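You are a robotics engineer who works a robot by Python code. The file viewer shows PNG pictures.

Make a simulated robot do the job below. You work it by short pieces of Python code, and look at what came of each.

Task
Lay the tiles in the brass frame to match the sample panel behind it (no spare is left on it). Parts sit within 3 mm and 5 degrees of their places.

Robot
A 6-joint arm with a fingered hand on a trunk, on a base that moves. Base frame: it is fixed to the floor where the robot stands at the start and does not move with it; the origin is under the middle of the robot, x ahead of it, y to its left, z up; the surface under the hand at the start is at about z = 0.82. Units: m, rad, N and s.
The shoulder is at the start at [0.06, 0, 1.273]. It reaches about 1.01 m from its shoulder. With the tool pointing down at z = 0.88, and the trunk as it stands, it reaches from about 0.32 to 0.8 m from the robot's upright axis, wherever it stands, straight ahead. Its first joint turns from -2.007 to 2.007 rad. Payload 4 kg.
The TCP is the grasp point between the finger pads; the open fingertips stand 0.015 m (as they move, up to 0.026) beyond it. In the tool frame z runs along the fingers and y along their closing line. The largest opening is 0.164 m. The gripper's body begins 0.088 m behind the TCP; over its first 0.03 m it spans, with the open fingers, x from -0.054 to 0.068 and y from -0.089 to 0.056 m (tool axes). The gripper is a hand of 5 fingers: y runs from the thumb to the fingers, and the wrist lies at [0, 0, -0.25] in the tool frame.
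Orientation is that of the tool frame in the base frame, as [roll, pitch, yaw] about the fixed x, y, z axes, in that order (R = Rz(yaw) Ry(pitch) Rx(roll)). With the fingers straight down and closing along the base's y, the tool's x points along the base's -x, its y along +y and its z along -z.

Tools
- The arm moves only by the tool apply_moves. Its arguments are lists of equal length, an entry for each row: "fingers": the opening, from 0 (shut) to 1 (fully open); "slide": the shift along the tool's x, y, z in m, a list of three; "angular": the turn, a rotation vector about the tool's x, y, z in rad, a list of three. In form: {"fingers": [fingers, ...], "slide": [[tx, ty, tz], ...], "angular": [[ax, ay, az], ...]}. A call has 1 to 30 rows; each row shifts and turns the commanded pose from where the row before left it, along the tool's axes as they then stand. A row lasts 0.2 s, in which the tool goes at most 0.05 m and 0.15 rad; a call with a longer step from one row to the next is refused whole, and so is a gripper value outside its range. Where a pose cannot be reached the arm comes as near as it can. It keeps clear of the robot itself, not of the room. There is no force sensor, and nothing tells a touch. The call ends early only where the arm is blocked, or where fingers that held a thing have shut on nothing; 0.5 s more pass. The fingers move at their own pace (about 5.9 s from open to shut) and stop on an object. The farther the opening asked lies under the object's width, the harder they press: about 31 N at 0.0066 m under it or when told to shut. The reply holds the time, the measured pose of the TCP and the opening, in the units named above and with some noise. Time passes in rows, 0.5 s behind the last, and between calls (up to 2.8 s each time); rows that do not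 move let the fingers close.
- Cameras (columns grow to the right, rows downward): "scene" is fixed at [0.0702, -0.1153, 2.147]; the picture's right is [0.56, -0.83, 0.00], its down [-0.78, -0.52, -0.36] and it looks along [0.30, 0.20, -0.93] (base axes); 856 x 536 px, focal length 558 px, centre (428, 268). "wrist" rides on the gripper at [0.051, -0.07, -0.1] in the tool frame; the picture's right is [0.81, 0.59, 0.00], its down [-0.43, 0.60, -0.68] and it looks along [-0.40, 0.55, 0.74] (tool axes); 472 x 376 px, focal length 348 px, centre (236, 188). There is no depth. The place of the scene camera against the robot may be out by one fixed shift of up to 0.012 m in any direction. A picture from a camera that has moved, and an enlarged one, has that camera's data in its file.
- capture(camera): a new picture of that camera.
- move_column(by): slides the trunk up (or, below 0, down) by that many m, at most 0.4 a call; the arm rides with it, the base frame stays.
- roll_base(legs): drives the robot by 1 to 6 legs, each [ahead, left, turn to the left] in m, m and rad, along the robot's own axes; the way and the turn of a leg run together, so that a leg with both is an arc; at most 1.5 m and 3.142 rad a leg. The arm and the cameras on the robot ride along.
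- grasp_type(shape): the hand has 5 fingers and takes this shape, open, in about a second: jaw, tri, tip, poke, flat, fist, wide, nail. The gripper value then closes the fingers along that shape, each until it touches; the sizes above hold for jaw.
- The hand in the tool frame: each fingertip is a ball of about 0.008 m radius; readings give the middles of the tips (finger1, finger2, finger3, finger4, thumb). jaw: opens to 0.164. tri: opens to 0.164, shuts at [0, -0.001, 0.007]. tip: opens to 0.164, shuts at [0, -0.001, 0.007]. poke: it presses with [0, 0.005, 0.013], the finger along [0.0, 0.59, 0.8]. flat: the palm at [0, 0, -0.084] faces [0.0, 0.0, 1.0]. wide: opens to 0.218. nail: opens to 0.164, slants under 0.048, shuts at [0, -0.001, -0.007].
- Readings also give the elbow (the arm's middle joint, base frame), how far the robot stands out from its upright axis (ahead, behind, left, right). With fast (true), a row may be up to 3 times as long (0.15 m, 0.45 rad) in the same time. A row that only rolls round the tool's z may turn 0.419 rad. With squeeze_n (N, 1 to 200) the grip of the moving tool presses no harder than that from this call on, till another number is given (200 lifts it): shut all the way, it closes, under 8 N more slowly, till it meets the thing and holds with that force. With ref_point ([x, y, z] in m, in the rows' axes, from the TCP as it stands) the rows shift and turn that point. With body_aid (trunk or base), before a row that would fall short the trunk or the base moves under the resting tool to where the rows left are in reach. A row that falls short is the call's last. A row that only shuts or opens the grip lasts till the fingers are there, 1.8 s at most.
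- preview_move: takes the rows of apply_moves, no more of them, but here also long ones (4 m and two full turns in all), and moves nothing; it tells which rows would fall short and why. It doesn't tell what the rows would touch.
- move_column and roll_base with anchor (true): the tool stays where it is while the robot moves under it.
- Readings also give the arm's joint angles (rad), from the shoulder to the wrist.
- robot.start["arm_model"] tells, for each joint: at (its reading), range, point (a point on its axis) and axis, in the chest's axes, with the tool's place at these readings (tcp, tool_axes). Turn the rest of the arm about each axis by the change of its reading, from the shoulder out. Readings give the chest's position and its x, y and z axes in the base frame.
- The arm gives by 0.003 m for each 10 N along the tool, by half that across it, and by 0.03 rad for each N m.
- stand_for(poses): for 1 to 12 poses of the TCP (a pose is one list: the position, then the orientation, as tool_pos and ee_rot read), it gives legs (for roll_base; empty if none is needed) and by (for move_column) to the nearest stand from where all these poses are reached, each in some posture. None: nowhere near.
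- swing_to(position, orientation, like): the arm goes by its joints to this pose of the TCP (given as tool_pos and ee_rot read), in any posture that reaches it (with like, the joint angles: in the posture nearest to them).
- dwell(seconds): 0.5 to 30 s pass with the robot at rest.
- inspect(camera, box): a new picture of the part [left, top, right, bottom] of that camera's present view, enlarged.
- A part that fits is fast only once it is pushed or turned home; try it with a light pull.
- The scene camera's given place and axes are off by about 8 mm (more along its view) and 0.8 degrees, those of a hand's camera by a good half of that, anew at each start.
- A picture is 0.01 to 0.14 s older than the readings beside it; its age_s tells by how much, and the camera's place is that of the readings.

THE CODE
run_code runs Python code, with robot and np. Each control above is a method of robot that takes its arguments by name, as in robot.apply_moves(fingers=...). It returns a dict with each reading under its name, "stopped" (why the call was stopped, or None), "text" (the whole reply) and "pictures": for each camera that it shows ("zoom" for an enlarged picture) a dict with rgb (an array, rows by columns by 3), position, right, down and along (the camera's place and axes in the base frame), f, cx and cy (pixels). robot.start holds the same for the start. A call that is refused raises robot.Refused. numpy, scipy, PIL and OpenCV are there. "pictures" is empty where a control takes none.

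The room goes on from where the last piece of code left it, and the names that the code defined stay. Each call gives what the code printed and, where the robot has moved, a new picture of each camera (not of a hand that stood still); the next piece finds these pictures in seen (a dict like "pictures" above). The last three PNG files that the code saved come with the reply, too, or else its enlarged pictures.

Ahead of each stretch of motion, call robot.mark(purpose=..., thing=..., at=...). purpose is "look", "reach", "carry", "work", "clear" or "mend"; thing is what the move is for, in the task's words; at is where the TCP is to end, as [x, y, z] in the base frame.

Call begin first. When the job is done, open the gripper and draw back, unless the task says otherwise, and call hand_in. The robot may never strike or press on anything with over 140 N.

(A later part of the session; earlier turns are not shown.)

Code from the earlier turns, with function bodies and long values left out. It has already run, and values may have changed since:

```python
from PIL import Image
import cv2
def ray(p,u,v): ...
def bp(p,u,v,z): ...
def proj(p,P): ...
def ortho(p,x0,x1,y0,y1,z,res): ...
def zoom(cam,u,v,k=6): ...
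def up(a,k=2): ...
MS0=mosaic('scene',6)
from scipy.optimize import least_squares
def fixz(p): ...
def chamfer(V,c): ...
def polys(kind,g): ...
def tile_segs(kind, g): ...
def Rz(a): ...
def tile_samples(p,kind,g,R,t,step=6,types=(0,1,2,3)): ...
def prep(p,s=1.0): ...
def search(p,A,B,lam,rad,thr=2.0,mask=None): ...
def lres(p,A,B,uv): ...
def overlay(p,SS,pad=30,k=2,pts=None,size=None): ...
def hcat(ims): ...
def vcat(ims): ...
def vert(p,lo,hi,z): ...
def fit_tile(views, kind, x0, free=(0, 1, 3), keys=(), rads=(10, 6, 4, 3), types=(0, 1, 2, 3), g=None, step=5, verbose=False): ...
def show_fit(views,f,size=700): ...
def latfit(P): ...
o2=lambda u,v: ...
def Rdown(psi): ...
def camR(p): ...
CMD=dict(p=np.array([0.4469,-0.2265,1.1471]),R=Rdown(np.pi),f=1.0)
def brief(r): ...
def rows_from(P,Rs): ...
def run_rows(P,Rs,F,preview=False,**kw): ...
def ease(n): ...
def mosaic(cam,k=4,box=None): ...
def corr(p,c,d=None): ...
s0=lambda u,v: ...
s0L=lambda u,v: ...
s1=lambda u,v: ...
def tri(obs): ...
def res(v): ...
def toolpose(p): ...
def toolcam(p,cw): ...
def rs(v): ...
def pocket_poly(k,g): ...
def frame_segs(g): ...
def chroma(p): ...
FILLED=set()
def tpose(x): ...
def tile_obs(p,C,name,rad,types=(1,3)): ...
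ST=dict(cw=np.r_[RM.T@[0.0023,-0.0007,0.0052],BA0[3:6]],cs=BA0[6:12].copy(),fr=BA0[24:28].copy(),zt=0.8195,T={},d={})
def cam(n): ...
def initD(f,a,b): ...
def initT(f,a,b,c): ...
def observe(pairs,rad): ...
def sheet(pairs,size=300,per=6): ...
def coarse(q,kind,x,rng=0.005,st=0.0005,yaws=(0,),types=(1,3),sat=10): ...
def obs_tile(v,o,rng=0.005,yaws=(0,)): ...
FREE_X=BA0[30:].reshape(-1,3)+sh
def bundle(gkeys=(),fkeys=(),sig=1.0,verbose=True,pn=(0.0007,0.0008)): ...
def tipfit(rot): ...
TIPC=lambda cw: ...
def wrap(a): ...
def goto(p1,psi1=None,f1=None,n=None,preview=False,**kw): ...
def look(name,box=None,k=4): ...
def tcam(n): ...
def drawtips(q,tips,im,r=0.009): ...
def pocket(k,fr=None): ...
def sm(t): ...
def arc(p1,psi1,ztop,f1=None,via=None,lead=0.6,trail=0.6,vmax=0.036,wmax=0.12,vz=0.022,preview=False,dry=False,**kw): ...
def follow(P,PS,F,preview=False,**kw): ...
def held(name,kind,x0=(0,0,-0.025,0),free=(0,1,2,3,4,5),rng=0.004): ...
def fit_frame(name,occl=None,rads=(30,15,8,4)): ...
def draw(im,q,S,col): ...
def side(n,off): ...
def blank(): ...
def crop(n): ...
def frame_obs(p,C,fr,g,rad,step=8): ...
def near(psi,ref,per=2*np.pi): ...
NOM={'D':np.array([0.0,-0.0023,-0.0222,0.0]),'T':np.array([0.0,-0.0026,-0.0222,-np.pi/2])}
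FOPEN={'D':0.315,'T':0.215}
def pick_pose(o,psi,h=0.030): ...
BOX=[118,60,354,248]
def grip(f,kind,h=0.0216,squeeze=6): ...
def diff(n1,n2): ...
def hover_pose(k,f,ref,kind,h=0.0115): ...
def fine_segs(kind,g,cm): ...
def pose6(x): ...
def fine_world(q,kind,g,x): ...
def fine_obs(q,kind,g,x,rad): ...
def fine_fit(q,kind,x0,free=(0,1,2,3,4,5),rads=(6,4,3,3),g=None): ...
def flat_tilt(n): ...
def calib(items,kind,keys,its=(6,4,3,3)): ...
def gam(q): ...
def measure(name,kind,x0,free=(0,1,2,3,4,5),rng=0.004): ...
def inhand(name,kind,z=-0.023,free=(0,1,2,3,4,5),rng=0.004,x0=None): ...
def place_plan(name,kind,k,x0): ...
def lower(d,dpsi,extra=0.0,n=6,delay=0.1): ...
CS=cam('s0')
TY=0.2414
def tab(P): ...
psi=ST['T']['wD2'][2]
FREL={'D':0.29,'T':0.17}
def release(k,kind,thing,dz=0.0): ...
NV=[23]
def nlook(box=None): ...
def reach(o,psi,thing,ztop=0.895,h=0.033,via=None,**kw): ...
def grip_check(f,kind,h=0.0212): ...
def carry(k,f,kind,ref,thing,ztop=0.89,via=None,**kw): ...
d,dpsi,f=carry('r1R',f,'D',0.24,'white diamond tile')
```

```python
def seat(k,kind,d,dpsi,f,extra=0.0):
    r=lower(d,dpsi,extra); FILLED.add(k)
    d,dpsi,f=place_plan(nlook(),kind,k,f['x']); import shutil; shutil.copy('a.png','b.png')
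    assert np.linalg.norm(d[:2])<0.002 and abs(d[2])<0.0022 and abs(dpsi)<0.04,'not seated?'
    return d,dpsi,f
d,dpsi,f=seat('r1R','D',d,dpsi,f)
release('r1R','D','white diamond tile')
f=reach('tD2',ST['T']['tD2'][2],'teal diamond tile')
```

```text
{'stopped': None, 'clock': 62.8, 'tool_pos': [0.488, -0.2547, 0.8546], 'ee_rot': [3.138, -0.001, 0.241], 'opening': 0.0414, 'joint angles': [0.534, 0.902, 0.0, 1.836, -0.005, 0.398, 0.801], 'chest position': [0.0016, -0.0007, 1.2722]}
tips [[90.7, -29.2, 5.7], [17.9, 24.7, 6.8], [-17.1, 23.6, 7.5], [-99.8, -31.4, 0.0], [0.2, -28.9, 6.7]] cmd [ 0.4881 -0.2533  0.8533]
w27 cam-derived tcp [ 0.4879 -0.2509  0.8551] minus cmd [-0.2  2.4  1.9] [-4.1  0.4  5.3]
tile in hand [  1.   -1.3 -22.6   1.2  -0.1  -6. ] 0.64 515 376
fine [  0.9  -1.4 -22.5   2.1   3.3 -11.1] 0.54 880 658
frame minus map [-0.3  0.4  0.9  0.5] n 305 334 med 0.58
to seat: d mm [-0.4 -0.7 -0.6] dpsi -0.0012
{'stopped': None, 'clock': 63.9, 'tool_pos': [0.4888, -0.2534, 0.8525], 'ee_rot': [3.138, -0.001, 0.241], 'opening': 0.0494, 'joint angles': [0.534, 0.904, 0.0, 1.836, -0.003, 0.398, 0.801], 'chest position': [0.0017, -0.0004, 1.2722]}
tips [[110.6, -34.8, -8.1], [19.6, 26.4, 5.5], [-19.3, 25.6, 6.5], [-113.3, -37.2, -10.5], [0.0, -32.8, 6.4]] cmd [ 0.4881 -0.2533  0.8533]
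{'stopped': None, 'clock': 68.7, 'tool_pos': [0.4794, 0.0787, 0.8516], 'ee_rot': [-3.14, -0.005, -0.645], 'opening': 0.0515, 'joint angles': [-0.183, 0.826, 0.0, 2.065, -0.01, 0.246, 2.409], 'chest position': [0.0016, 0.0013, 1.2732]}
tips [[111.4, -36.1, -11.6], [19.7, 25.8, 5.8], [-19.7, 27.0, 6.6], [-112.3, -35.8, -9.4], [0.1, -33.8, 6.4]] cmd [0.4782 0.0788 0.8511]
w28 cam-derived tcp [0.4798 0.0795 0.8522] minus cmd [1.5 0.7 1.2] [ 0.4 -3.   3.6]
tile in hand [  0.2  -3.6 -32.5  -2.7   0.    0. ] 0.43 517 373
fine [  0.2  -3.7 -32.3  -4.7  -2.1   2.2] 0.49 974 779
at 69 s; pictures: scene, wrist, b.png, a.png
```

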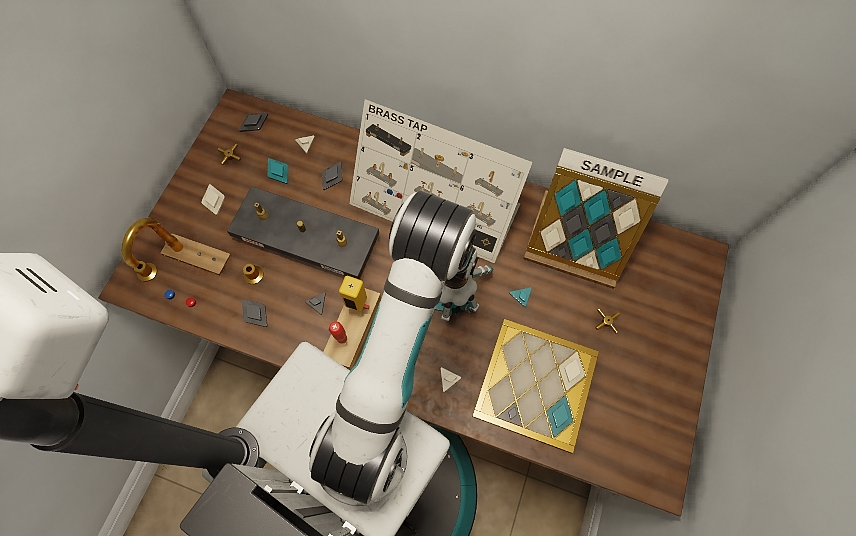

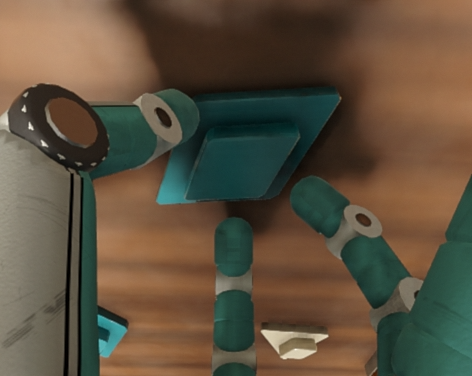

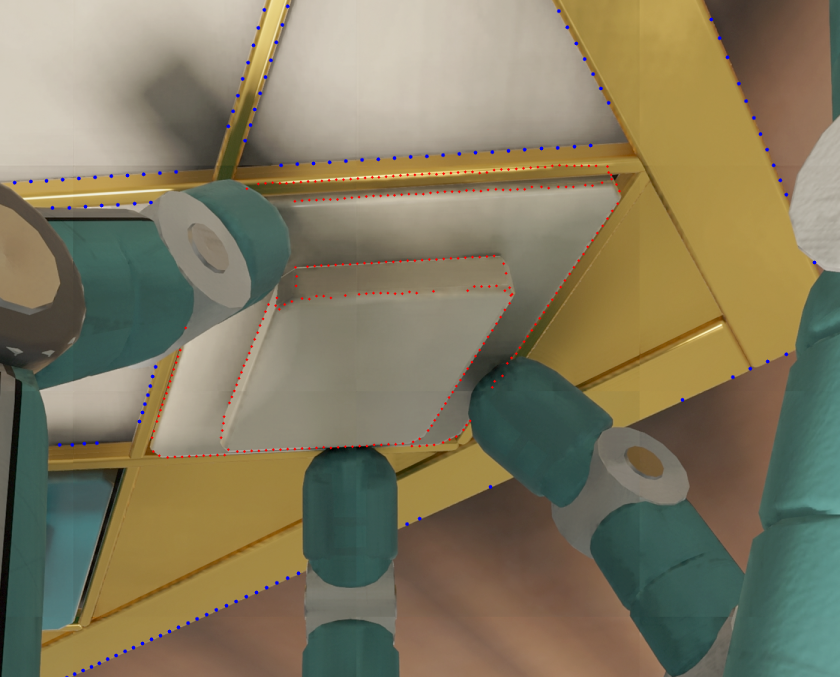

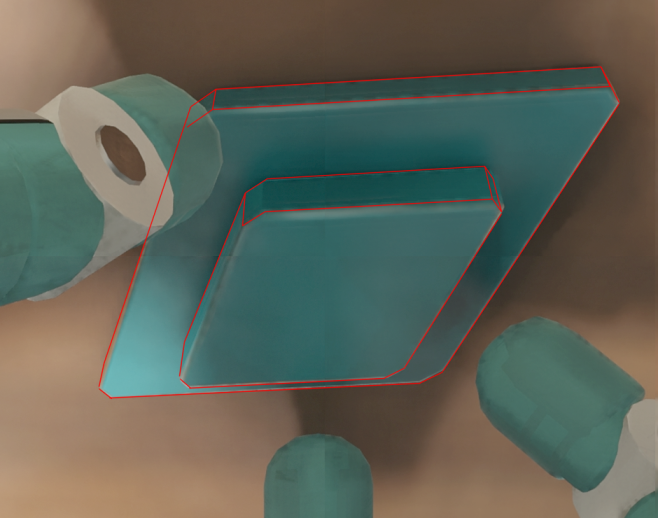

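```python
PLACED={'r3R':'D','bL':'T','r1R':'D'}
def check_scene(fn='c.png',res=0.0004):
    p=mosaic('scene',6,[466,312,608,462]); prep(p); q=corr(p,ST['cs']); p['filled']=set(FILLED)
    for k,kind in PLACED.items():
        c,yw=pocket(k); f=fit_tile([q],kind,coarse(q,kind,np.r_[c,yw],0.003),free=(0,1,3),rads=(3,2,2),types=(1,3),step=4)
        print(k,'off mm',(Rz(-TY)@(f['x'][:3]-c)*1e3).round(1)[:2],'deg',np.degrees(wrap(f['x'][3]-yw)).round(1),round(f['med'],2),f['n'])
    X,Y=np.meshgrid(np.arange(0.135,-0.135,-res),np.arange(0.13,-0.13,-res),indexing='ij')
    uv=proj(q,np.stack([X,Y,0*X],-1)@Rz(ST['fr'][3]).T+ST['fr'][:3]).astype(np.float32)
    Image.fromarray(cv2.remap(q['rgb'],uv[...,0],uv[...,1],cv2.INTER_CUBIC)).save(fn); return q
q=check_scene()
f=grip_check(f,'D',0.0215)
d,dpsi,f=carry('r1M',f,'D',0.24,'teal diamond tile')
```

```text
r3R off mm [-0.4  0.5] deg 0.2 0.47 232
bL off mm [0.1 0.7] deg 0.0 0.32 144
r1R off mm [0.1 0.6] deg 0.1 0.38 223
{'stopped': None, 'clock': 71.3, 'tool_pos': [0.4786, 0.0766, 0.8417], 'ee_rot': [-3.14, -0.007, -0.643], 'opening': 0.0414, 'joint angles': [-0.18, 0.85, 0.0, 2.059, -0.012, 0.225, 2.409], 'chest position': [0.0015, 0.0014, 1.2732]}
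tips [[99.2, -32.4, 0.7], [17.6, 23.5, 7.6], [-17.1, 23.3, 5.6], [-104.3, -34.2, -2.6], [-0.3, -28.5, 6.9]] cmd [0.476  0.0771 0.8403]
w29 cam-derived tcp [0.4756 0.0772 0.8422] minus cmd [-0.4  0.1  2. ] [-1.9 -5.3  4.2]
tile in hand [  0.6  -1.5 -23.3  -7.5  -8.    5.9] 0.71 512 378
fine [  0.7  -1.1 -22.6  -3.8   3.1  -1.5] 0.41 900 725
{'stopped': None, 'clock': 75.9, 'tool_pos': [0.472, -0.1869, 0.8661], 'ee_rot': [3.138, -0.004, 0.248], 'opening': 0.0412, 'joint angles': [0.426, 0.813, 0.0, 2.0, 0.003, 0.323, 0.894], 'chest position': [0.0015, -0.0005, 1.2726]}
tips [[100.2, -32.4, 0.0], [17.6, 23.5, 7.6], [-17.1, 25.1, 6.5], [-95.7, -30.3, 1.7], [-0.3, -28.5, 6.9]] cmd [ 0.4711 -0.1846  0.8664]
w30 cam-derived tcp [ 0.4719 -0.1854  0.8672] minus cmd [ 0.8 -0.8  0.8] [-2.9 -3.6  4.8]
tile in hand [  0.7  -0.9 -22.8  -2.5  14.1  -5.4] 0.63 504 343
fine [  0.7  -1.1 -22.8  -7.2   2.6   4.4] 0.57 937 661
frame minus map [-0.5 -1.8  0.4  2.3] n 646 651 med 0.54
to seat: d mm [ -1.2  -0.6 -12.9] dpsi 0.0008
at 76 s; pictures: scene, wrist, c.png, a.png
```

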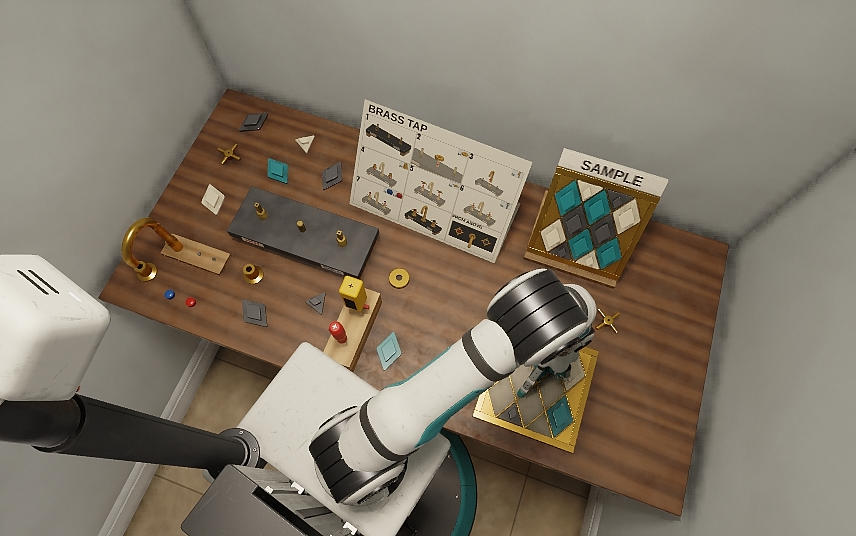

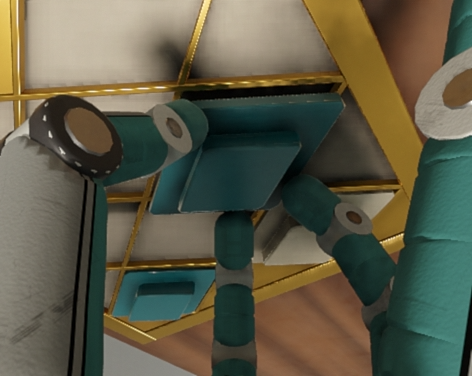

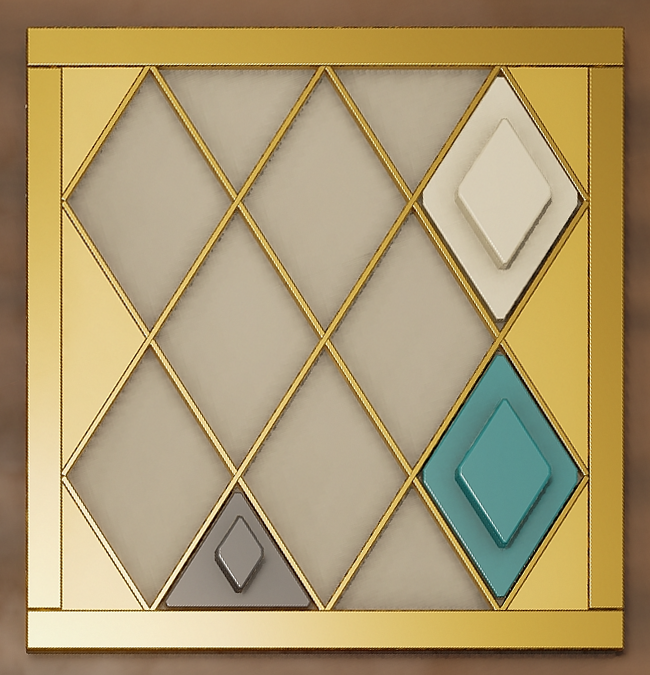

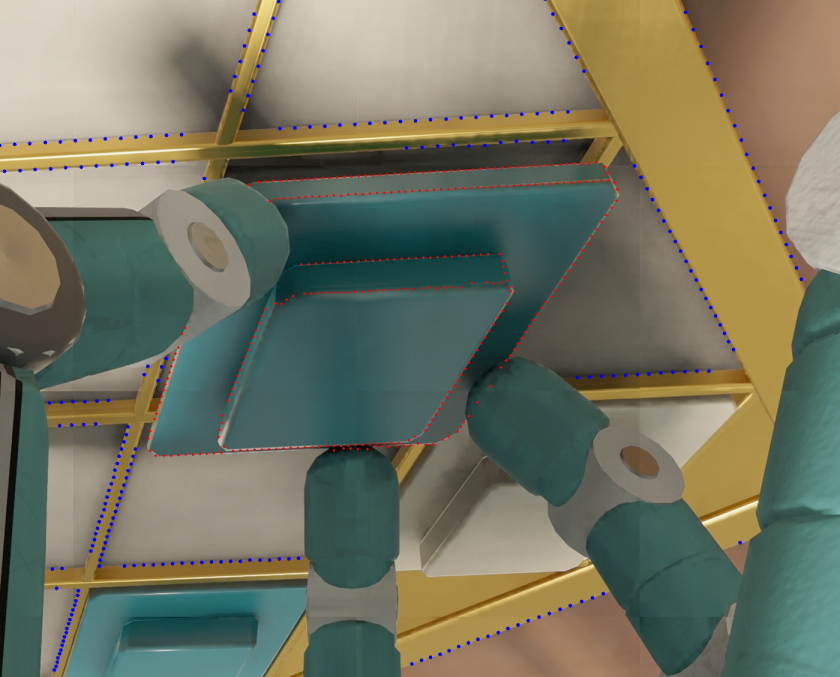

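```python
CS=cam('s0')
def height(lo,hi,z0,f=s0L):
    a=bp(CS,*f(*lo),z0); r=least_squares(lambda h:proj(CS,a+[0,0,h[0]])-f(*hi),[0.02]); return tab(a+[0,0,r.x[0]]),r.fun.round(1)
zt=ST['zt']
print('stand',height((1318,662),(1289,641),zt),height((1391,967),(1366,960),zt))
zs=height((1318,662),(1289,641),zt)[0][2]
print('stand top corners',[tab(bp(CS,*s0L(*q),zs)) for q in((1289,641),(1366,960),(1243,968),(1195,762))])
print('red',height((1281,886),(1217,857),zs)); print('yellow',height((1247,728),(1167,680),zs))
print('tap',height((598,785),(570,775),zt+0.015),[tab(bp(CS,*s0L(*q),zt+0.045)) for q in((516,548),(1112,401),(1164,629),(570,775))])
print('stem',height((1019,537),(980,511),zt+0.045),height((650,629),(595,606),zt+0.045))
print('flange',height((797,868),(763,860),zt),height((416,1108),(370,1107),zt))
print('spout',height((445,950),(285,930),zt+0.012),[tab(bp(CS,*s0L(228,1010),z)) for z in(1.0,1.02,1.04)])
print('poster',[tab(x) for x in FREE_X[[7,8,9,10]]])
d,dpsi,f=seat('r1M','D',d,dpsi,f); PLACED['r1M']='D'
Image.fromarray(MS0['rgb'][1450:2250,1350:2500]).save('a.png')
```

```text
stand (array([0.427, 0.128, 0.879]), array([ 6.2, -1.3])) (array([0.236, 0.128, 0.882]), array([ 4.6, -2.8]))
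stand top corners [array([0.426, 0.13 , 0.879]), array([0.234, 0.13 , 0.879]), array([0.247, 0.2  , 0.879]), array([0.37 , 0.199, 0.879])]
red (array([0.288, 0.168, 1.004]), array([ 2.7, -1.5]))
yellow (array([0.382, 0.165, 1.019]), array([10.4, -3.6]))
tap (array([0.454, 0.563, 0.863]), array([-1.6,  1.2])) [array([0.593, 0.563, 0.863]), array([0.593, 0.201, 0.863]), array([0.455, 0.203, 0.863]), array([0.455, 0.562, 0.863])]
stem (array([0.528, 0.273, 0.919]), array([ 3.4, -1.1])) (array([0.527, 0.497, 0.919]), array([ 1.7, -1. ]))
flange (array([0.381, 0.465, 0.859]), array([ 1.8, -1.5])) (array([0.294, 0.724, 0.86 ]), array([ 1. , -1.2]))
spout (array([0.38 , 0.677, 0.965]), array([ 5., -5.])) [array([0.334, 0.693, 1.   ]), array([0.329, 0.679, 1.02 ]), array([0.324, 0.665, 1.04 ])]
poster [array([ 0.657, -0.066,  0.867]), array([0.663, 0.009, 0.867]), array([ 0.629, -0.102,  0.821]), array([0.659, 0.317, 0.822])]
{'stopped': None, 'clock': 77.5, 'tool_pos': [0.4713, -0.1868, 0.8524], 'ee_rot': [3.136, -0.004, 0.248], 'opening': 0.0413, 'joint angles': [0.428, 0.843, 0.0, 1.993, 0.003, 0.298, 0.894], 'chest position': [0.0016, -0.0006, 1.2726]}
tips [[100.2, -32.4, 0.0], [16.8, 24.9, 7.1], [-17.1, 25.1, 6.5], [-95.7, -30.3, 1.7], [-0.2, -28.3, 7.5]] cmd [ 0.4699 -0.1852  0.8535]
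w31 cam-derived tcp [ 0.4703 -0.1844  0.855 ] minus cmd [0.4 0.8 1.5] [-2.7 -4.   1.1]
tile in hand [  1.1  -1.1 -22.8  -1.3   4.1  -4.4] 0.65 489 346
fine [  1.1  -1.3 -22.9  -4.5   1.4  -0.4] 0.33 897 726
frame minus map [-0.5 -1.1  0.8  0.5] n 631 632 med 0.43
to seat: d mm [-0.  -0.9 -0.2] dpsi -0.0008
at 78 s; pictures: scene, wrist, b.png, a.png
```

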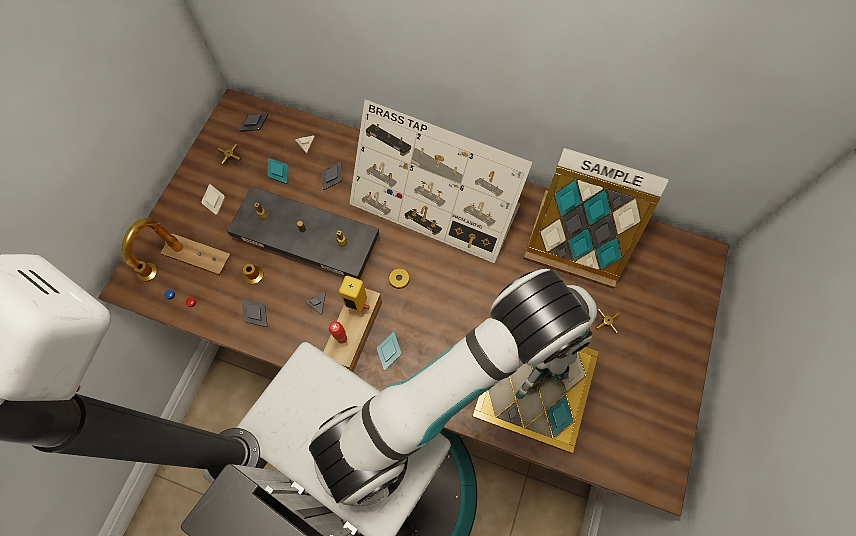

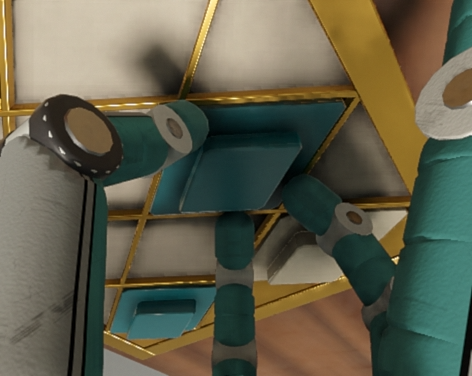

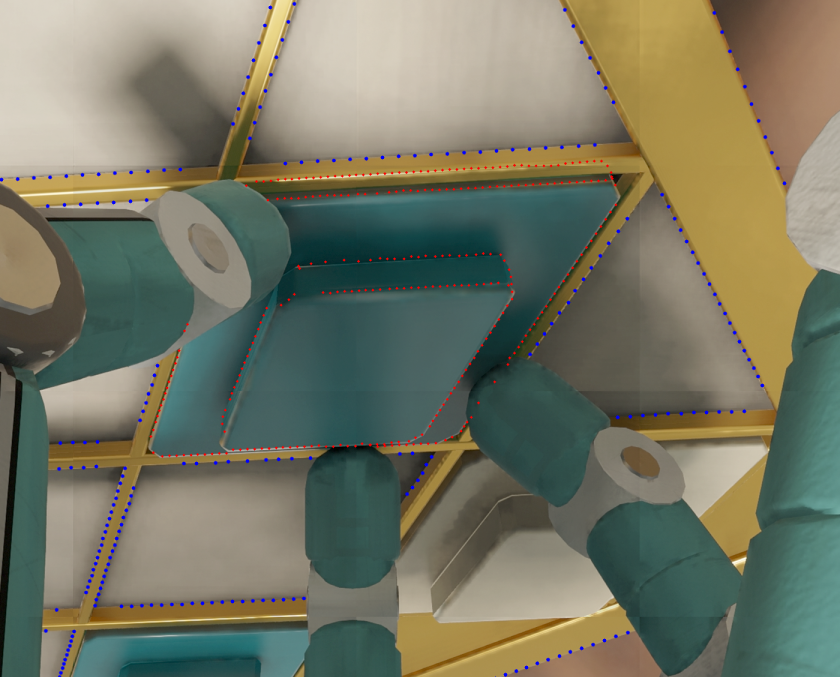

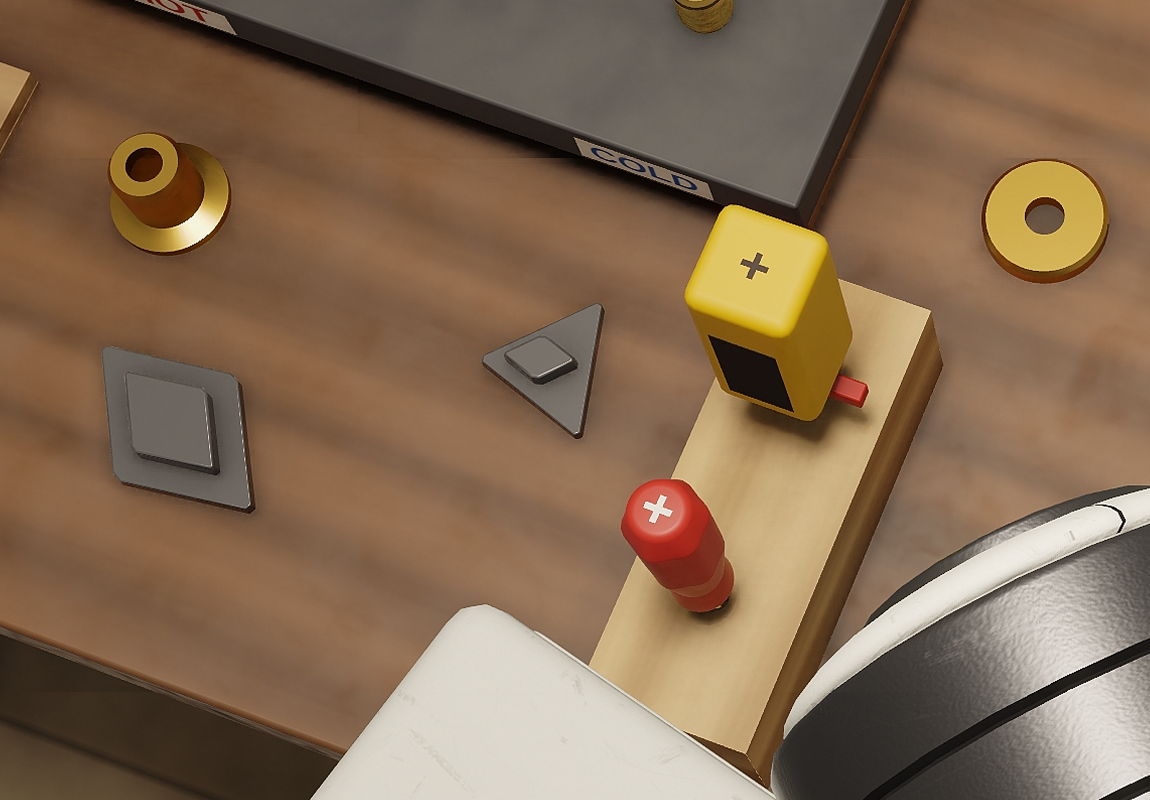

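```python
from scipy.interpolate import BSpline
BOXES=dict(stand=(0.232,0.428,0.128,0.202,0.880),red=(0.27,0.306,0.148,0.184,1.012),yellow=(0.354,0.404,0.141,0.189,1.035),lever=(0.37,0.39,0.125,0.145,0.94),
 tap=(0.453,0.595,0.200,0.565,0.864),stem1=(0.513,0.543,0.258,0.288,0.922),stem2=(0.517,0.537,0.372,0.395,0.90),stem3=(0.512,0.542,0.482,0.512,0.922),
 fl1=(0.361,0.401,0.445,0.485,0.86),fl2=(0.27,0.318,0.70,0.748,0.86),spout=(0.27,0.395,0.655,0.70,1.05),block=(0.35,0.41,0.53,0.71,0.845),
 crossL=(0.645,0.715,0.645,0.715,0.84),crossR=(0.537,0.607,-0.452,-0.382,0.84),sample=(0.645,0.89,-0.425,-0.175,1.12),
 wallL=(-1,1,0.812,1,3),wallR=(-1,1,-1,-0.69,3),wallB=(0.887,1,-1,1,3))
def hand_spheres(r=34,shape='tri',tile=False):
    S=[];Nn=[]
    def chain(az,pts,rad,nm):
        for a,b in zip(pts[:-1],pts[1:]):
            for l in np.linspace(0,1,5): q=np.array(a)*(1-l)+np.array(b)*l; S.append((q[0]*np.cos(np.radians(az)),q[0]*np.sin(np.radians(az)),q[1],rad)); Nn.append(nm)
    inner=[(r,-7),(r+13,2),(0.63*r+35.3,32),(45,90)]
    for az,nm in((90,'thumb'),(-54,'f2'),(-126,'f3')): chain(az,inner,11,nm)
    for az,nm in((18,'f1'),(162,'f4')):
        if shape=='jaw': chain(az,inner,11,nm)
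        else:
            chain(az,[(119,10),(117,25),(100,52),(45,90)],10,nm)
            if tile: chain(az,[(93,-6),(100,-3),(110,3)],10,nm)
    for s,nm in(((0,0,115,58),'palm'),((0,0,150,52),'palm'),((0,0,190,48),'wrist'),((0,0,250,78),'wrist'),((58,80,112,28),'cam'),((42,58,135,18),'cam')): S.append(s);Nn.append(nm)
    if tile:
        for x,y in((42,0),(-42,0),(0,24),(0,-24),(0,0)): S.append((x,y,-15,9));Nn.append('tile')
    return np.array(S)/1000,Nn
def clearance(P,PS,top=4,**kw):
    S,Nn=hand_spheres(**kw); t=np.linspace(0,len(P)-1,4*len(P)); P=np.stack([np.interp(t,np.arange(len(P)),np.array(P)[:,i]) for i in range(3)],1); PS=np.interp(t,np.arange(len(PS)),PS)
    X=np.array([(S[:,:3]@Rz(a).T+p)@Rz(-TY).T for p,a in zip(P,PS)]); out=[]
    def add(k,D): i,j=np.unravel_index(D.argmin(),D.shape); out.append((int(round(D[i,j]*1e3)),k,Nn[j],round(float(t[i]),1)))
    for k,b in BOXES.items():
        lo=np.array([b[0],b[2],0]);hi=np.array([b[1],b[3],b[4]]); add(k,np.linalg.norm(X-np.clip(X,lo,hi),axis=2)-S[:,3])
    o=np.array([0.629,-0.102,0.82]); e1=np.array([0.03,0.419,0]); e1/=np.linalg.norm(e1); bk=np.array([e1[1],-e1[0],0]); e2=bk*np.sin(0.5)+[0,0,np.cos(0.5)]
    Q=(X-o)@np.stack([e1,e2,np.cross(e1,e2)],1); add('poster',np.linalg.norm(Q-np.clip(Q,[0,0,0],[0.421,0.31,0.15]),axis=2)-S[:,3])
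    return sorted(out)[:top]
def W_(X,Y,z): return Rz(TY)@[X,Y,z]
def spline(ctrl,v=0.046,w=0.14,ramp=5):
    C=np.array([np.r_[CMD['p'],CMD['psi']]]+[np.r_[p,a] for p,a in ctrl]); k=min(3,len(C)-1)
    kn=np.r_[[0]*k,np.linspace(0,1,len(C)-k+1),[1]*k]; X=BSpline(kn,C,k)(np.linspace(0,1,1500)); D=np.diff(X,axis=0)
    L=np.r_[0,np.cumsum(((np.linalg.norm(D[:,:3],axis=1)/v)**6+(abs(D[:,3])/w)**6)**(1/6))]
    n=int(np.ceil(L[-1]+ramp)); t=np.linspace(0,n,n*20+1); vel=sm(t/ramp)*sm((n-t)/ramp); s=np.cumsum(vel); s=(s/s[-1]*L[-1])[20::20]
    Y=np.stack([np.interp(s,L,X[:,i]) for i in range(4)],1); return Y[:,:3],Y[:,3]
def at(p,z): return np.r_[p[:2],z]
for o,ps,sh_ in(('dD3',0,'tri'),('tD4',np.pi,'tri'),('dT1',-np.pi/2,'jaw'),('wT2',-np.pi/2,'tri'),('dD2',0,'tri'),('dD2',np.pi,'tri'),('dD1',np.pi,'tri'),('tD1',0,'tri'),('tD1',np.pi,'tri'),('wD1',0,'tri'),('wD1',np.pi,'tri'),('wT1',-np.pi/2,'tri'),('wT1',-np.pi/2,'jaw'),('wT1',-np.pi/2+2.138,'tri'),('wT1',np.pi/2,'tri')):
    a=ST['T'][o][2]+ps; print(o,round(a,2),sh_,clearance([pick_pose(o,a,h) for h in(0.3,0.2,0.1,0.022)],[a]*4,shape=sh_,top=3))
psi=ST['T']['dD3'][2]; tgt=pick_pose('dD3',psi,0.033); p0=CMD['p']; a0=CMD['psi']
P,PS=spline([(at(p0,0.93),a0),(W_(0.42,-0.2,1.05),a0+0.15),(W_(0.42,0.03,1.11),0.7),(W_(0.36,0.3,1.11),1.15),(at(tgt,1.07),psi),(at(tgt,0.95),psi),(tgt,psi)])
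print(len(P),clearance(P,PS),follow(P,PS,[0.3]*len(P),preview=True)); blank()
```

```text
dD3 1.37 tri [(19, 'fl1', 'f2', 3.0), (38, 'block', 'f1', 3.0), (100, 'tap', 'f2', 3.0)]
tD4 3.51 tri [(3, 'stand', 'f3', 3.0), (18, 'yellow', 'f3', 1.2), (19, 'lever', 'f3', 2.2)]
dT1 0.49 jaw [(20, 'stand', 'f3', 3.0), (30, 'tap', 'f1', 3.0), (34, 'yellow', 'wrist', 3.0)]
wT2 -2.45 tri [(161, 'stand', 'f3', 3.0), (168, 'lever', 'f3', 2.2), (174, 'yellow', 'wrist', 3.0)]
dD2 0.14 tri [(2, 'tap', 'f4', 3.0), (21, 'poster', 'f2', 1.8), (45, 'wallB', 'f1', 0.0)]
dD2 3.28 tri [(-4, 'tap', 'f1', 3.0), (9, 'poster', 'thumb', 2.6), (50, 'wallB', 'f4', 0.0)]
dD1 2.84 tri [(-4, 'wallB', 'f4', 0.0), (0, 'crossL', 'f1', 3.0), (61, 'wallL', 'wrist', 0.0)]
tD1 1.23 tri [(-10, 'tap', 'f4', 3.0), (0, 'crossL', 'f1', 3.0), (37, 'stem3', 'f4', 2.2)]
tD1 4.38 tri [(19, 'tap', 'f2', 3.0), (49, 'crossL', 'f3', 3.0), (74, 'stem3', 'f2', 2.4)]
wD1 0.91 tri [(6, 'block', 'f4', 3.0), (23, 'wallL', 'cam', 0.0), (31, 'tap', 'f3', 3.0)]
wD1 4.05 tri [(-10, 'tap', 'f1', 3.0), (0, 'crossL', 'f4', 3.0), (32, 'stem3', 'cam', 3.0)]
wT1 0.28 tri [(-10, 'wallB', 'f1', 0.0), (69, 'tap', 'f4', 3.0), (91, 'crossL', 'f4', 3.0)]
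wT1 0.28 jaw [(15, 'wallB', 'cam', 0.0), (98, 'crossL', 'thumb', 3.0), (127, 'poster', 'wrist', 3.0)]
wT1 2.42 tri [(23, 'wallB', 'wrist', 0.0), (57, 'crossL', 'f1', 3.0), (77, 'poster', 'f4', 0.4)]
wT1 3.42 tri [(-10, 'wallB', 'f4', 0.0), (72, 'tap', 'f1', 3.0), (83, 'poster', 'cam', 3.0)]
28 [(22, 'fl1', 'f2', 27.0), (40, 'block', 'f1', 27.0), (53, 'yellow', 'thumb', 13.1), (94, 'red', 'f4', 16.3)] every row is in reach
fingertips at the last pose, as now bent (base frame): [[0.168, 0.574, 0.848], [0.208, 0.481, 0.841], [0.2, 0.448, 0.842], [0.13, 0.382, 0.846], [0.153, 0.475, 0.841]]
at 78 s; pictures: scene, wrist, a.png
```

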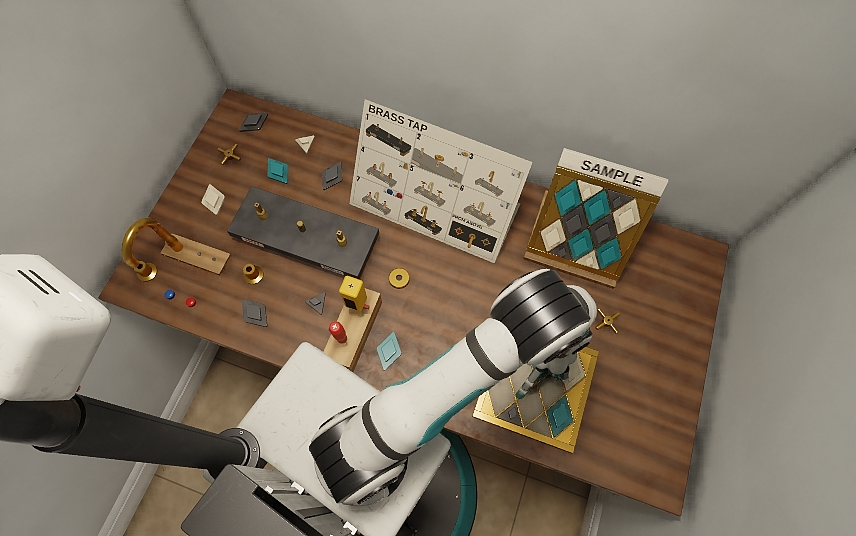

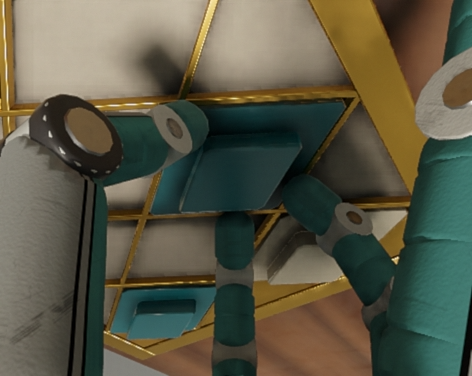

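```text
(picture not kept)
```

```python
release('r1M','D','teal diamond tile')
robot.mark(purpose='reach',thing='dark diamond tile',at=(tgt-[0,0,0.011]).tolist())
r=follow(P,PS,[CMD['f']]*4+[FOPEN['D']]*(len(P)-4)); assert r['stopped'] is None
f=inhand(nlook(BOX),'D',-0.033,(0,1,2,3),rng=0.007)
q=check_scene()
```

```text
{'stopped': None, 'clock': 78.5, 'tool_pos': [0.4708, -0.1864, 0.8524], 'ee_rot': [3.138, -0.004, 0.248], 'opening': 0.0484, 'joint angles': [0.426, 0.843, 0.0, 1.993, 0.003, 0.3, 0.894], 'chest position': [0.0014, -0.0005, 1.2726]}
tips [[109.6, -36.5, -9.2], [18.8, 26.2, 7.0], [-17.7, 25.5, 7.5], [-111.7, -36.1, -9.8], [0.2, -31.8, 6.3]] cmd [ 0.4699 -0.1852  0.8535]
{'stopped': None, 'clock': 85.1, 'tool_pos': [0.1805, 0.4704, 0.8504], 'ee_rot': [3.139, 0.004, 1.365], 'opening': 0.0516, 'joint angles': [-1.321, 0.894, 0.0, 1.874, -0.009, 0.375, 1.534], 'chest position': [0.0001, 0.0049, 1.2742]}
tips [[111.7, -36.5, -10.8], [20.3, 26.8, 6.8], [-20.3, 28.5, 6.6], [-111.7, -36.1, -9.8], [-0.4, -33.4, 5.9]] cmd [0.1795 0.4707 0.8511]
w32 cam-derived tcp [0.1802 0.4711 0.8507] minus cmd [ 0.7  0.4 -0.4] [-5.1 -3.3 -2.2]
tile in hand [ -0.2  -1.3 -32.2  -5.1   0.    0. ] 0.73 470 353
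fine [ -0.4  -1.5 -32.2  -4.3   4.3  -4.3] 0.95 936 583
r3R off mm [-0.4  0.4] deg 0.2 0.44 232
bL off mm [0.  0.7] deg 0.0 0.31 145
r1R off mm [0.1 0.5] deg 0.1 0.39 223
r1M off mm [0.2 1. ] deg 0.2 0.3 220
at 85 s; pictures: scene, wrist, a.png, c.png
```

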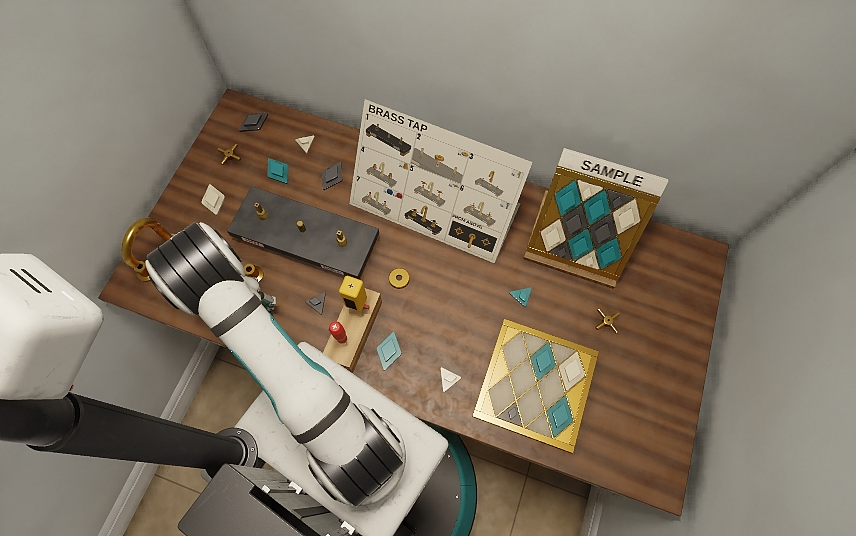

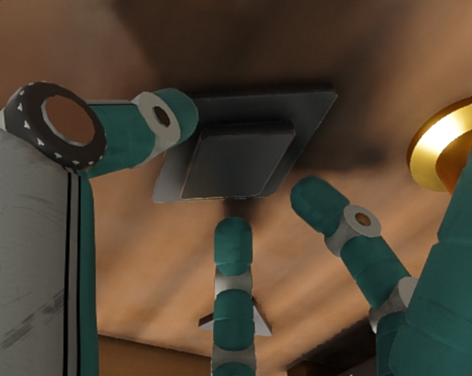

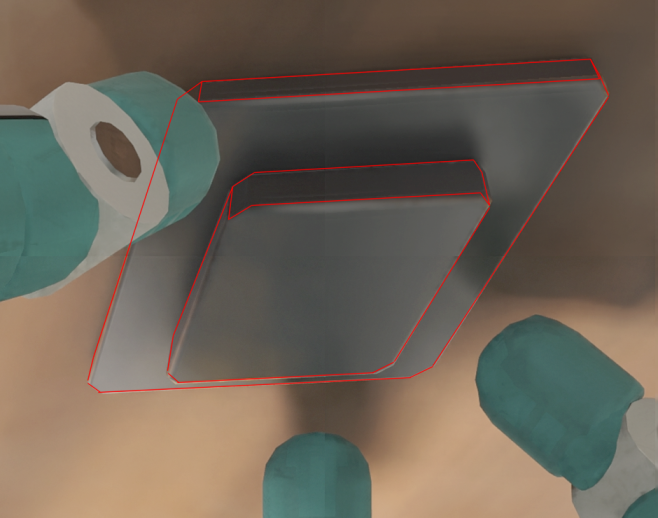

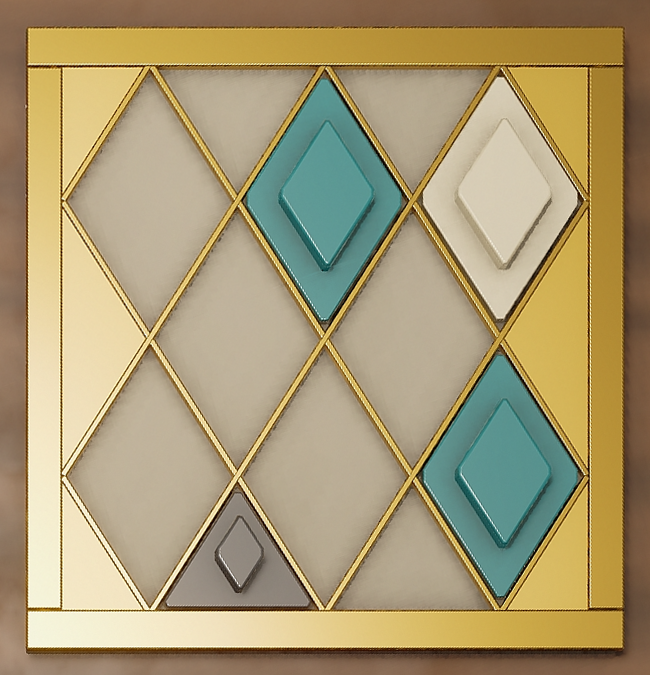

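```python
f=grip_check(f,'D',0.0215)
tgt,psi=hover_pose('r2R',f,3.38,'D',0.015); p0=CMD['p']; a0=CMD['psi']
P,PS=spline([(at(p0,0.95),a0),(at(p0,1.07),a0),(W_(0.36,0.3,1.115),1.65),(W_(0.41,0.03,1.115),2.3),(W_(0.38,-0.26,1.06),3.1),(at(tgt,0.95),psi),(tgt,psi)],v=0.047)
cl=clearance(P,PS,r=29,tile=True); print(len(P),cl); assert cl[0][0]>15
robot.mark(purpose='carry',thing='dark diamond tile',at=(tgt-[0,0,0.015]).tolist())
r=follow(P,PS,[0]*len(P)); assert r['stopped'] is None
d,dpsi,f=place_plan(nlook(),'D','r2R',f['x'])
```

```text
{'stopped': None, 'clock': 87.1, 'tool_pos': [0.1805, 0.4693, 0.8391], 'ee_rot': [3.139, 0.004, 1.365], 'opening': 0.0496, 'joint angles': [-1.319, 0.918, 0.0, 1.868, -0.007, 0.356, 1.532], 'chest position': [-0.0, 0.0045, 1.2743]}
tips [[106.2, -34.2, -4.9], [17.6, 25.2, 5.2], [-16.5, 23.3, 4.9], [-106.0, -34.4, -5.0], [-0.1, -29.7, 4.9]] cmd [0.1797 0.4692 0.8404]
w33 cam-derived tcp [0.1794 0.4696 0.8395] minus cmd [-0.3  0.4 -1. ] [-4.2 -1.7  0.1]
tile in hand [  1.8  -1.2 -21.6  -5.8  -6.7   0.9] 0.78 486 349
fine [  1.9  -1.  -21.    8.5   0.9 -18.1] 0.7 895 624
Traceback (most recent call last):
  File "code48", line 2, in <module>
    f=grip_check(f,'D',0.0215)
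  File "code42", line 4, in grip_check
    if kind=='D': assert 0.037<r['opening']<0.0455 and x[2]>-0.0238 and np.hypot(*x[4:])<0.04,'grip doubtful'
                         ^^^^^^^^^^^^^^^^^^^^^^^^^^^^^^^^^^^^^^^^^^^^^^^^^^^^^^^^^^^^^^^^^^^^
AssertionError: grip doubtful
at 87 s; pictures: scene, wrist, a.png
```

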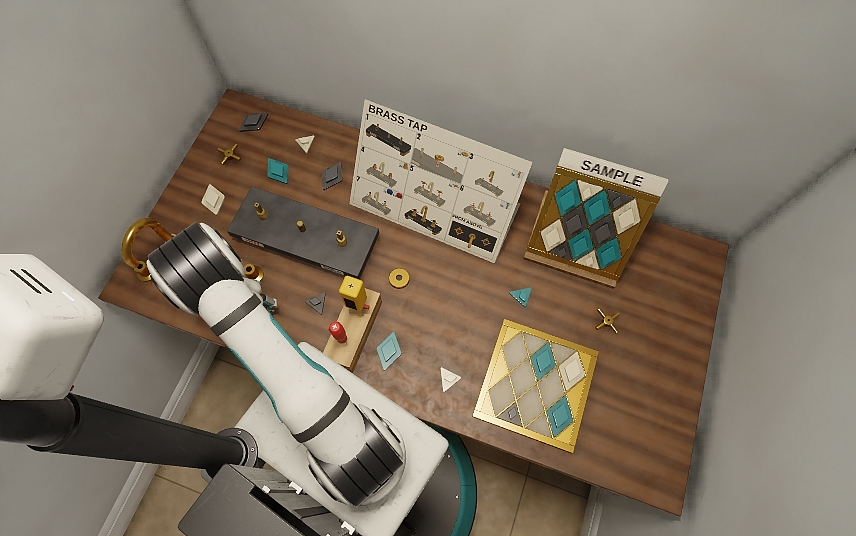

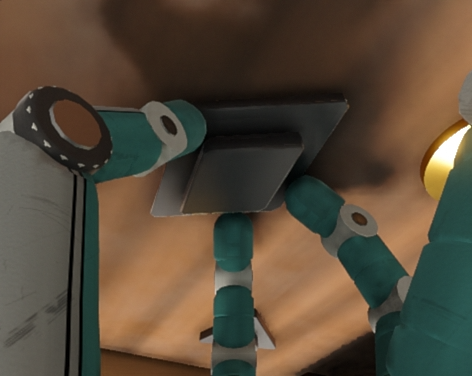

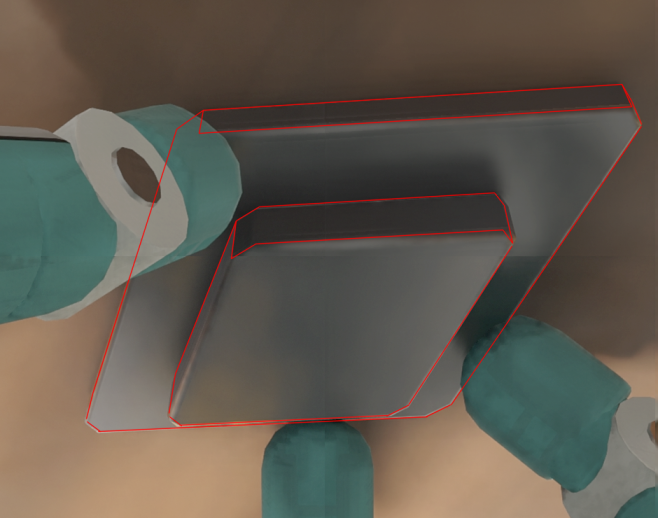

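```python
robot.mark(purpose='carry',thing='dark diamond tile',at=(pocket('r2R')[0]+[0,0,0.0225]).tolist())
p=CMD['p']
r=run_rows([p+[0,0,z] for z in(0.001,0.002,0.003,0.005,0.008)],[CMD['R']]*5,[0]*5); brief(r)
f=inhand(nlook(BOX),'D')
```

```text
{'stopped': None, 'clock': 88.5, 'tool_pos': [0.1807, 0.4675, 0.8466], 'ee_rot': [3.139, 0.004, 1.365], 'opening': 0.05, 'joint angles': [-1.319, 0.902, 0.0, 1.878, -0.009, 0.361, 1.534], 'chest position': [0.0001, 0.0048, 1.2742]}
tips [[90.0, -29.3, 5.0], [18.0, 24.3, 4.5], [-16.5, 23.3, 4.9], [-89.9, -28.8, 5.9], [-0.1, -29.7, 4.9]] cmd [0.1797 0.4692 0.8484]
w34 cam-derived tcp [0.1803 0.4683 0.8464] minus cmd [ 0.6 -0.9 -2. ] [-4.3 -3.8 -0.6]
tile in hand [  1.7  -0.6 -22.  -12.4  -1.8   4.5] 0.78 500 360
fine [  1.8  -0.2 -21.3  -1.8  11.3 -12.2] 0.79 918 629
at 88 s; pictures: scene, wrist, a.png
```

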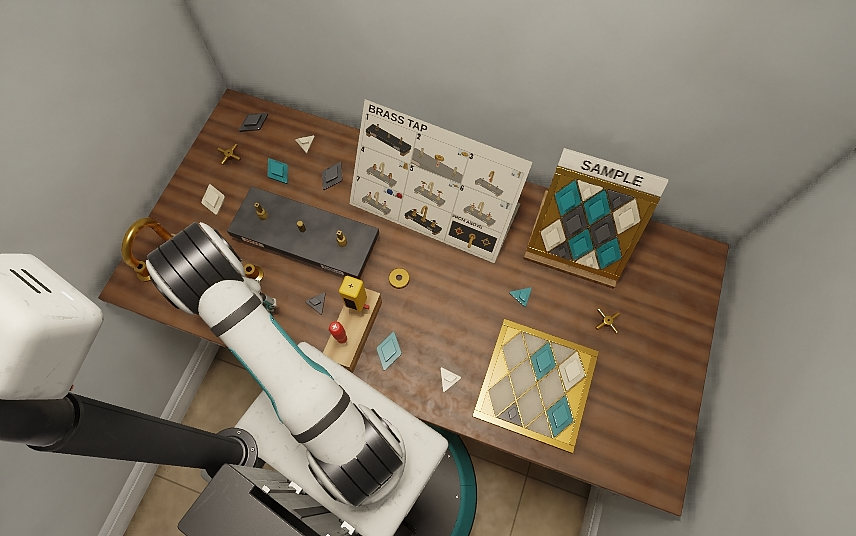

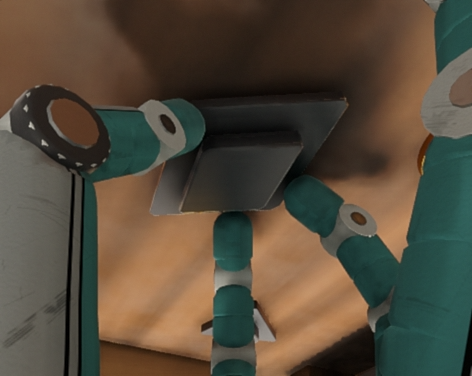

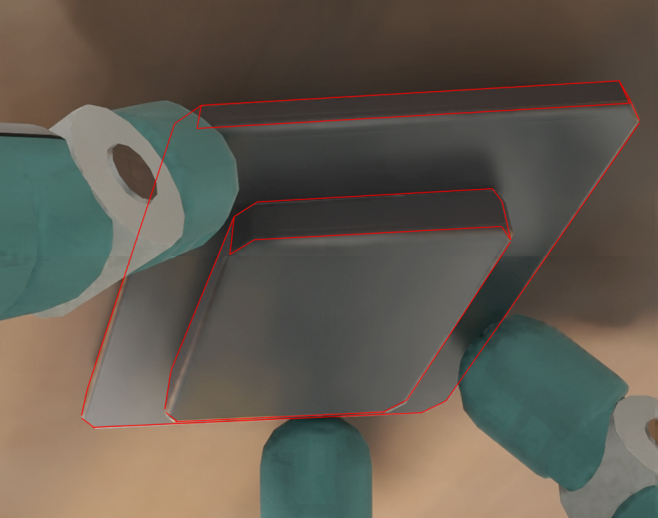

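```python
p=CMD['p'].copy(); robot.mark(purpose='mend',thing='dark diamond tile',at=at(p,0.8418).tolist())
r=run_rows([at(p,z) for z in(0.8465,0.8435,0.8418,0.8418,0.8418)],[CMD['R']]*5,[0,0,0,0,0.345]); brief(r)
f=inhand(nlook(BOX),'D',-0.0225,(0,1,2,3))
```

```text
{'stopped': None, 'clock': 90.2, 'tool_pos': [0.1793, 0.4678, 0.8382], 'ee_rot': [3.139, 0.006, 1.365], 'opening': 0.0579, 'joint angles': [-1.319, 0.92, 0.0, 1.869, -0.009, 0.354, 1.534], 'chest position': [0.0001, 0.0049, 1.2742]}
tips [[112.5, -36.5, -10.5], [21.0, 30.6, 5.2], [-22.6, 30.1, 6.2], [-113.8, -37.1, -12.3], [-0.2, -37.9, 6.7]] cmd [0.1797 0.4692 0.8418]
w35 cam-derived tcp [0.1799 0.4691 0.8388] minus cmd [ 0.2 -0.1 -3. ] [-6.4 -2.2 -0.2]
tile in hand [  1.7  -0.6 -20.1  -7.6   0.    0. ] 0.68 528 376
fine [  1.8  -0.3 -19.3  -0.4   3.4  -5.8] 0.6 950 703
at 90 s; pictures: scene, wrist, a.png
```

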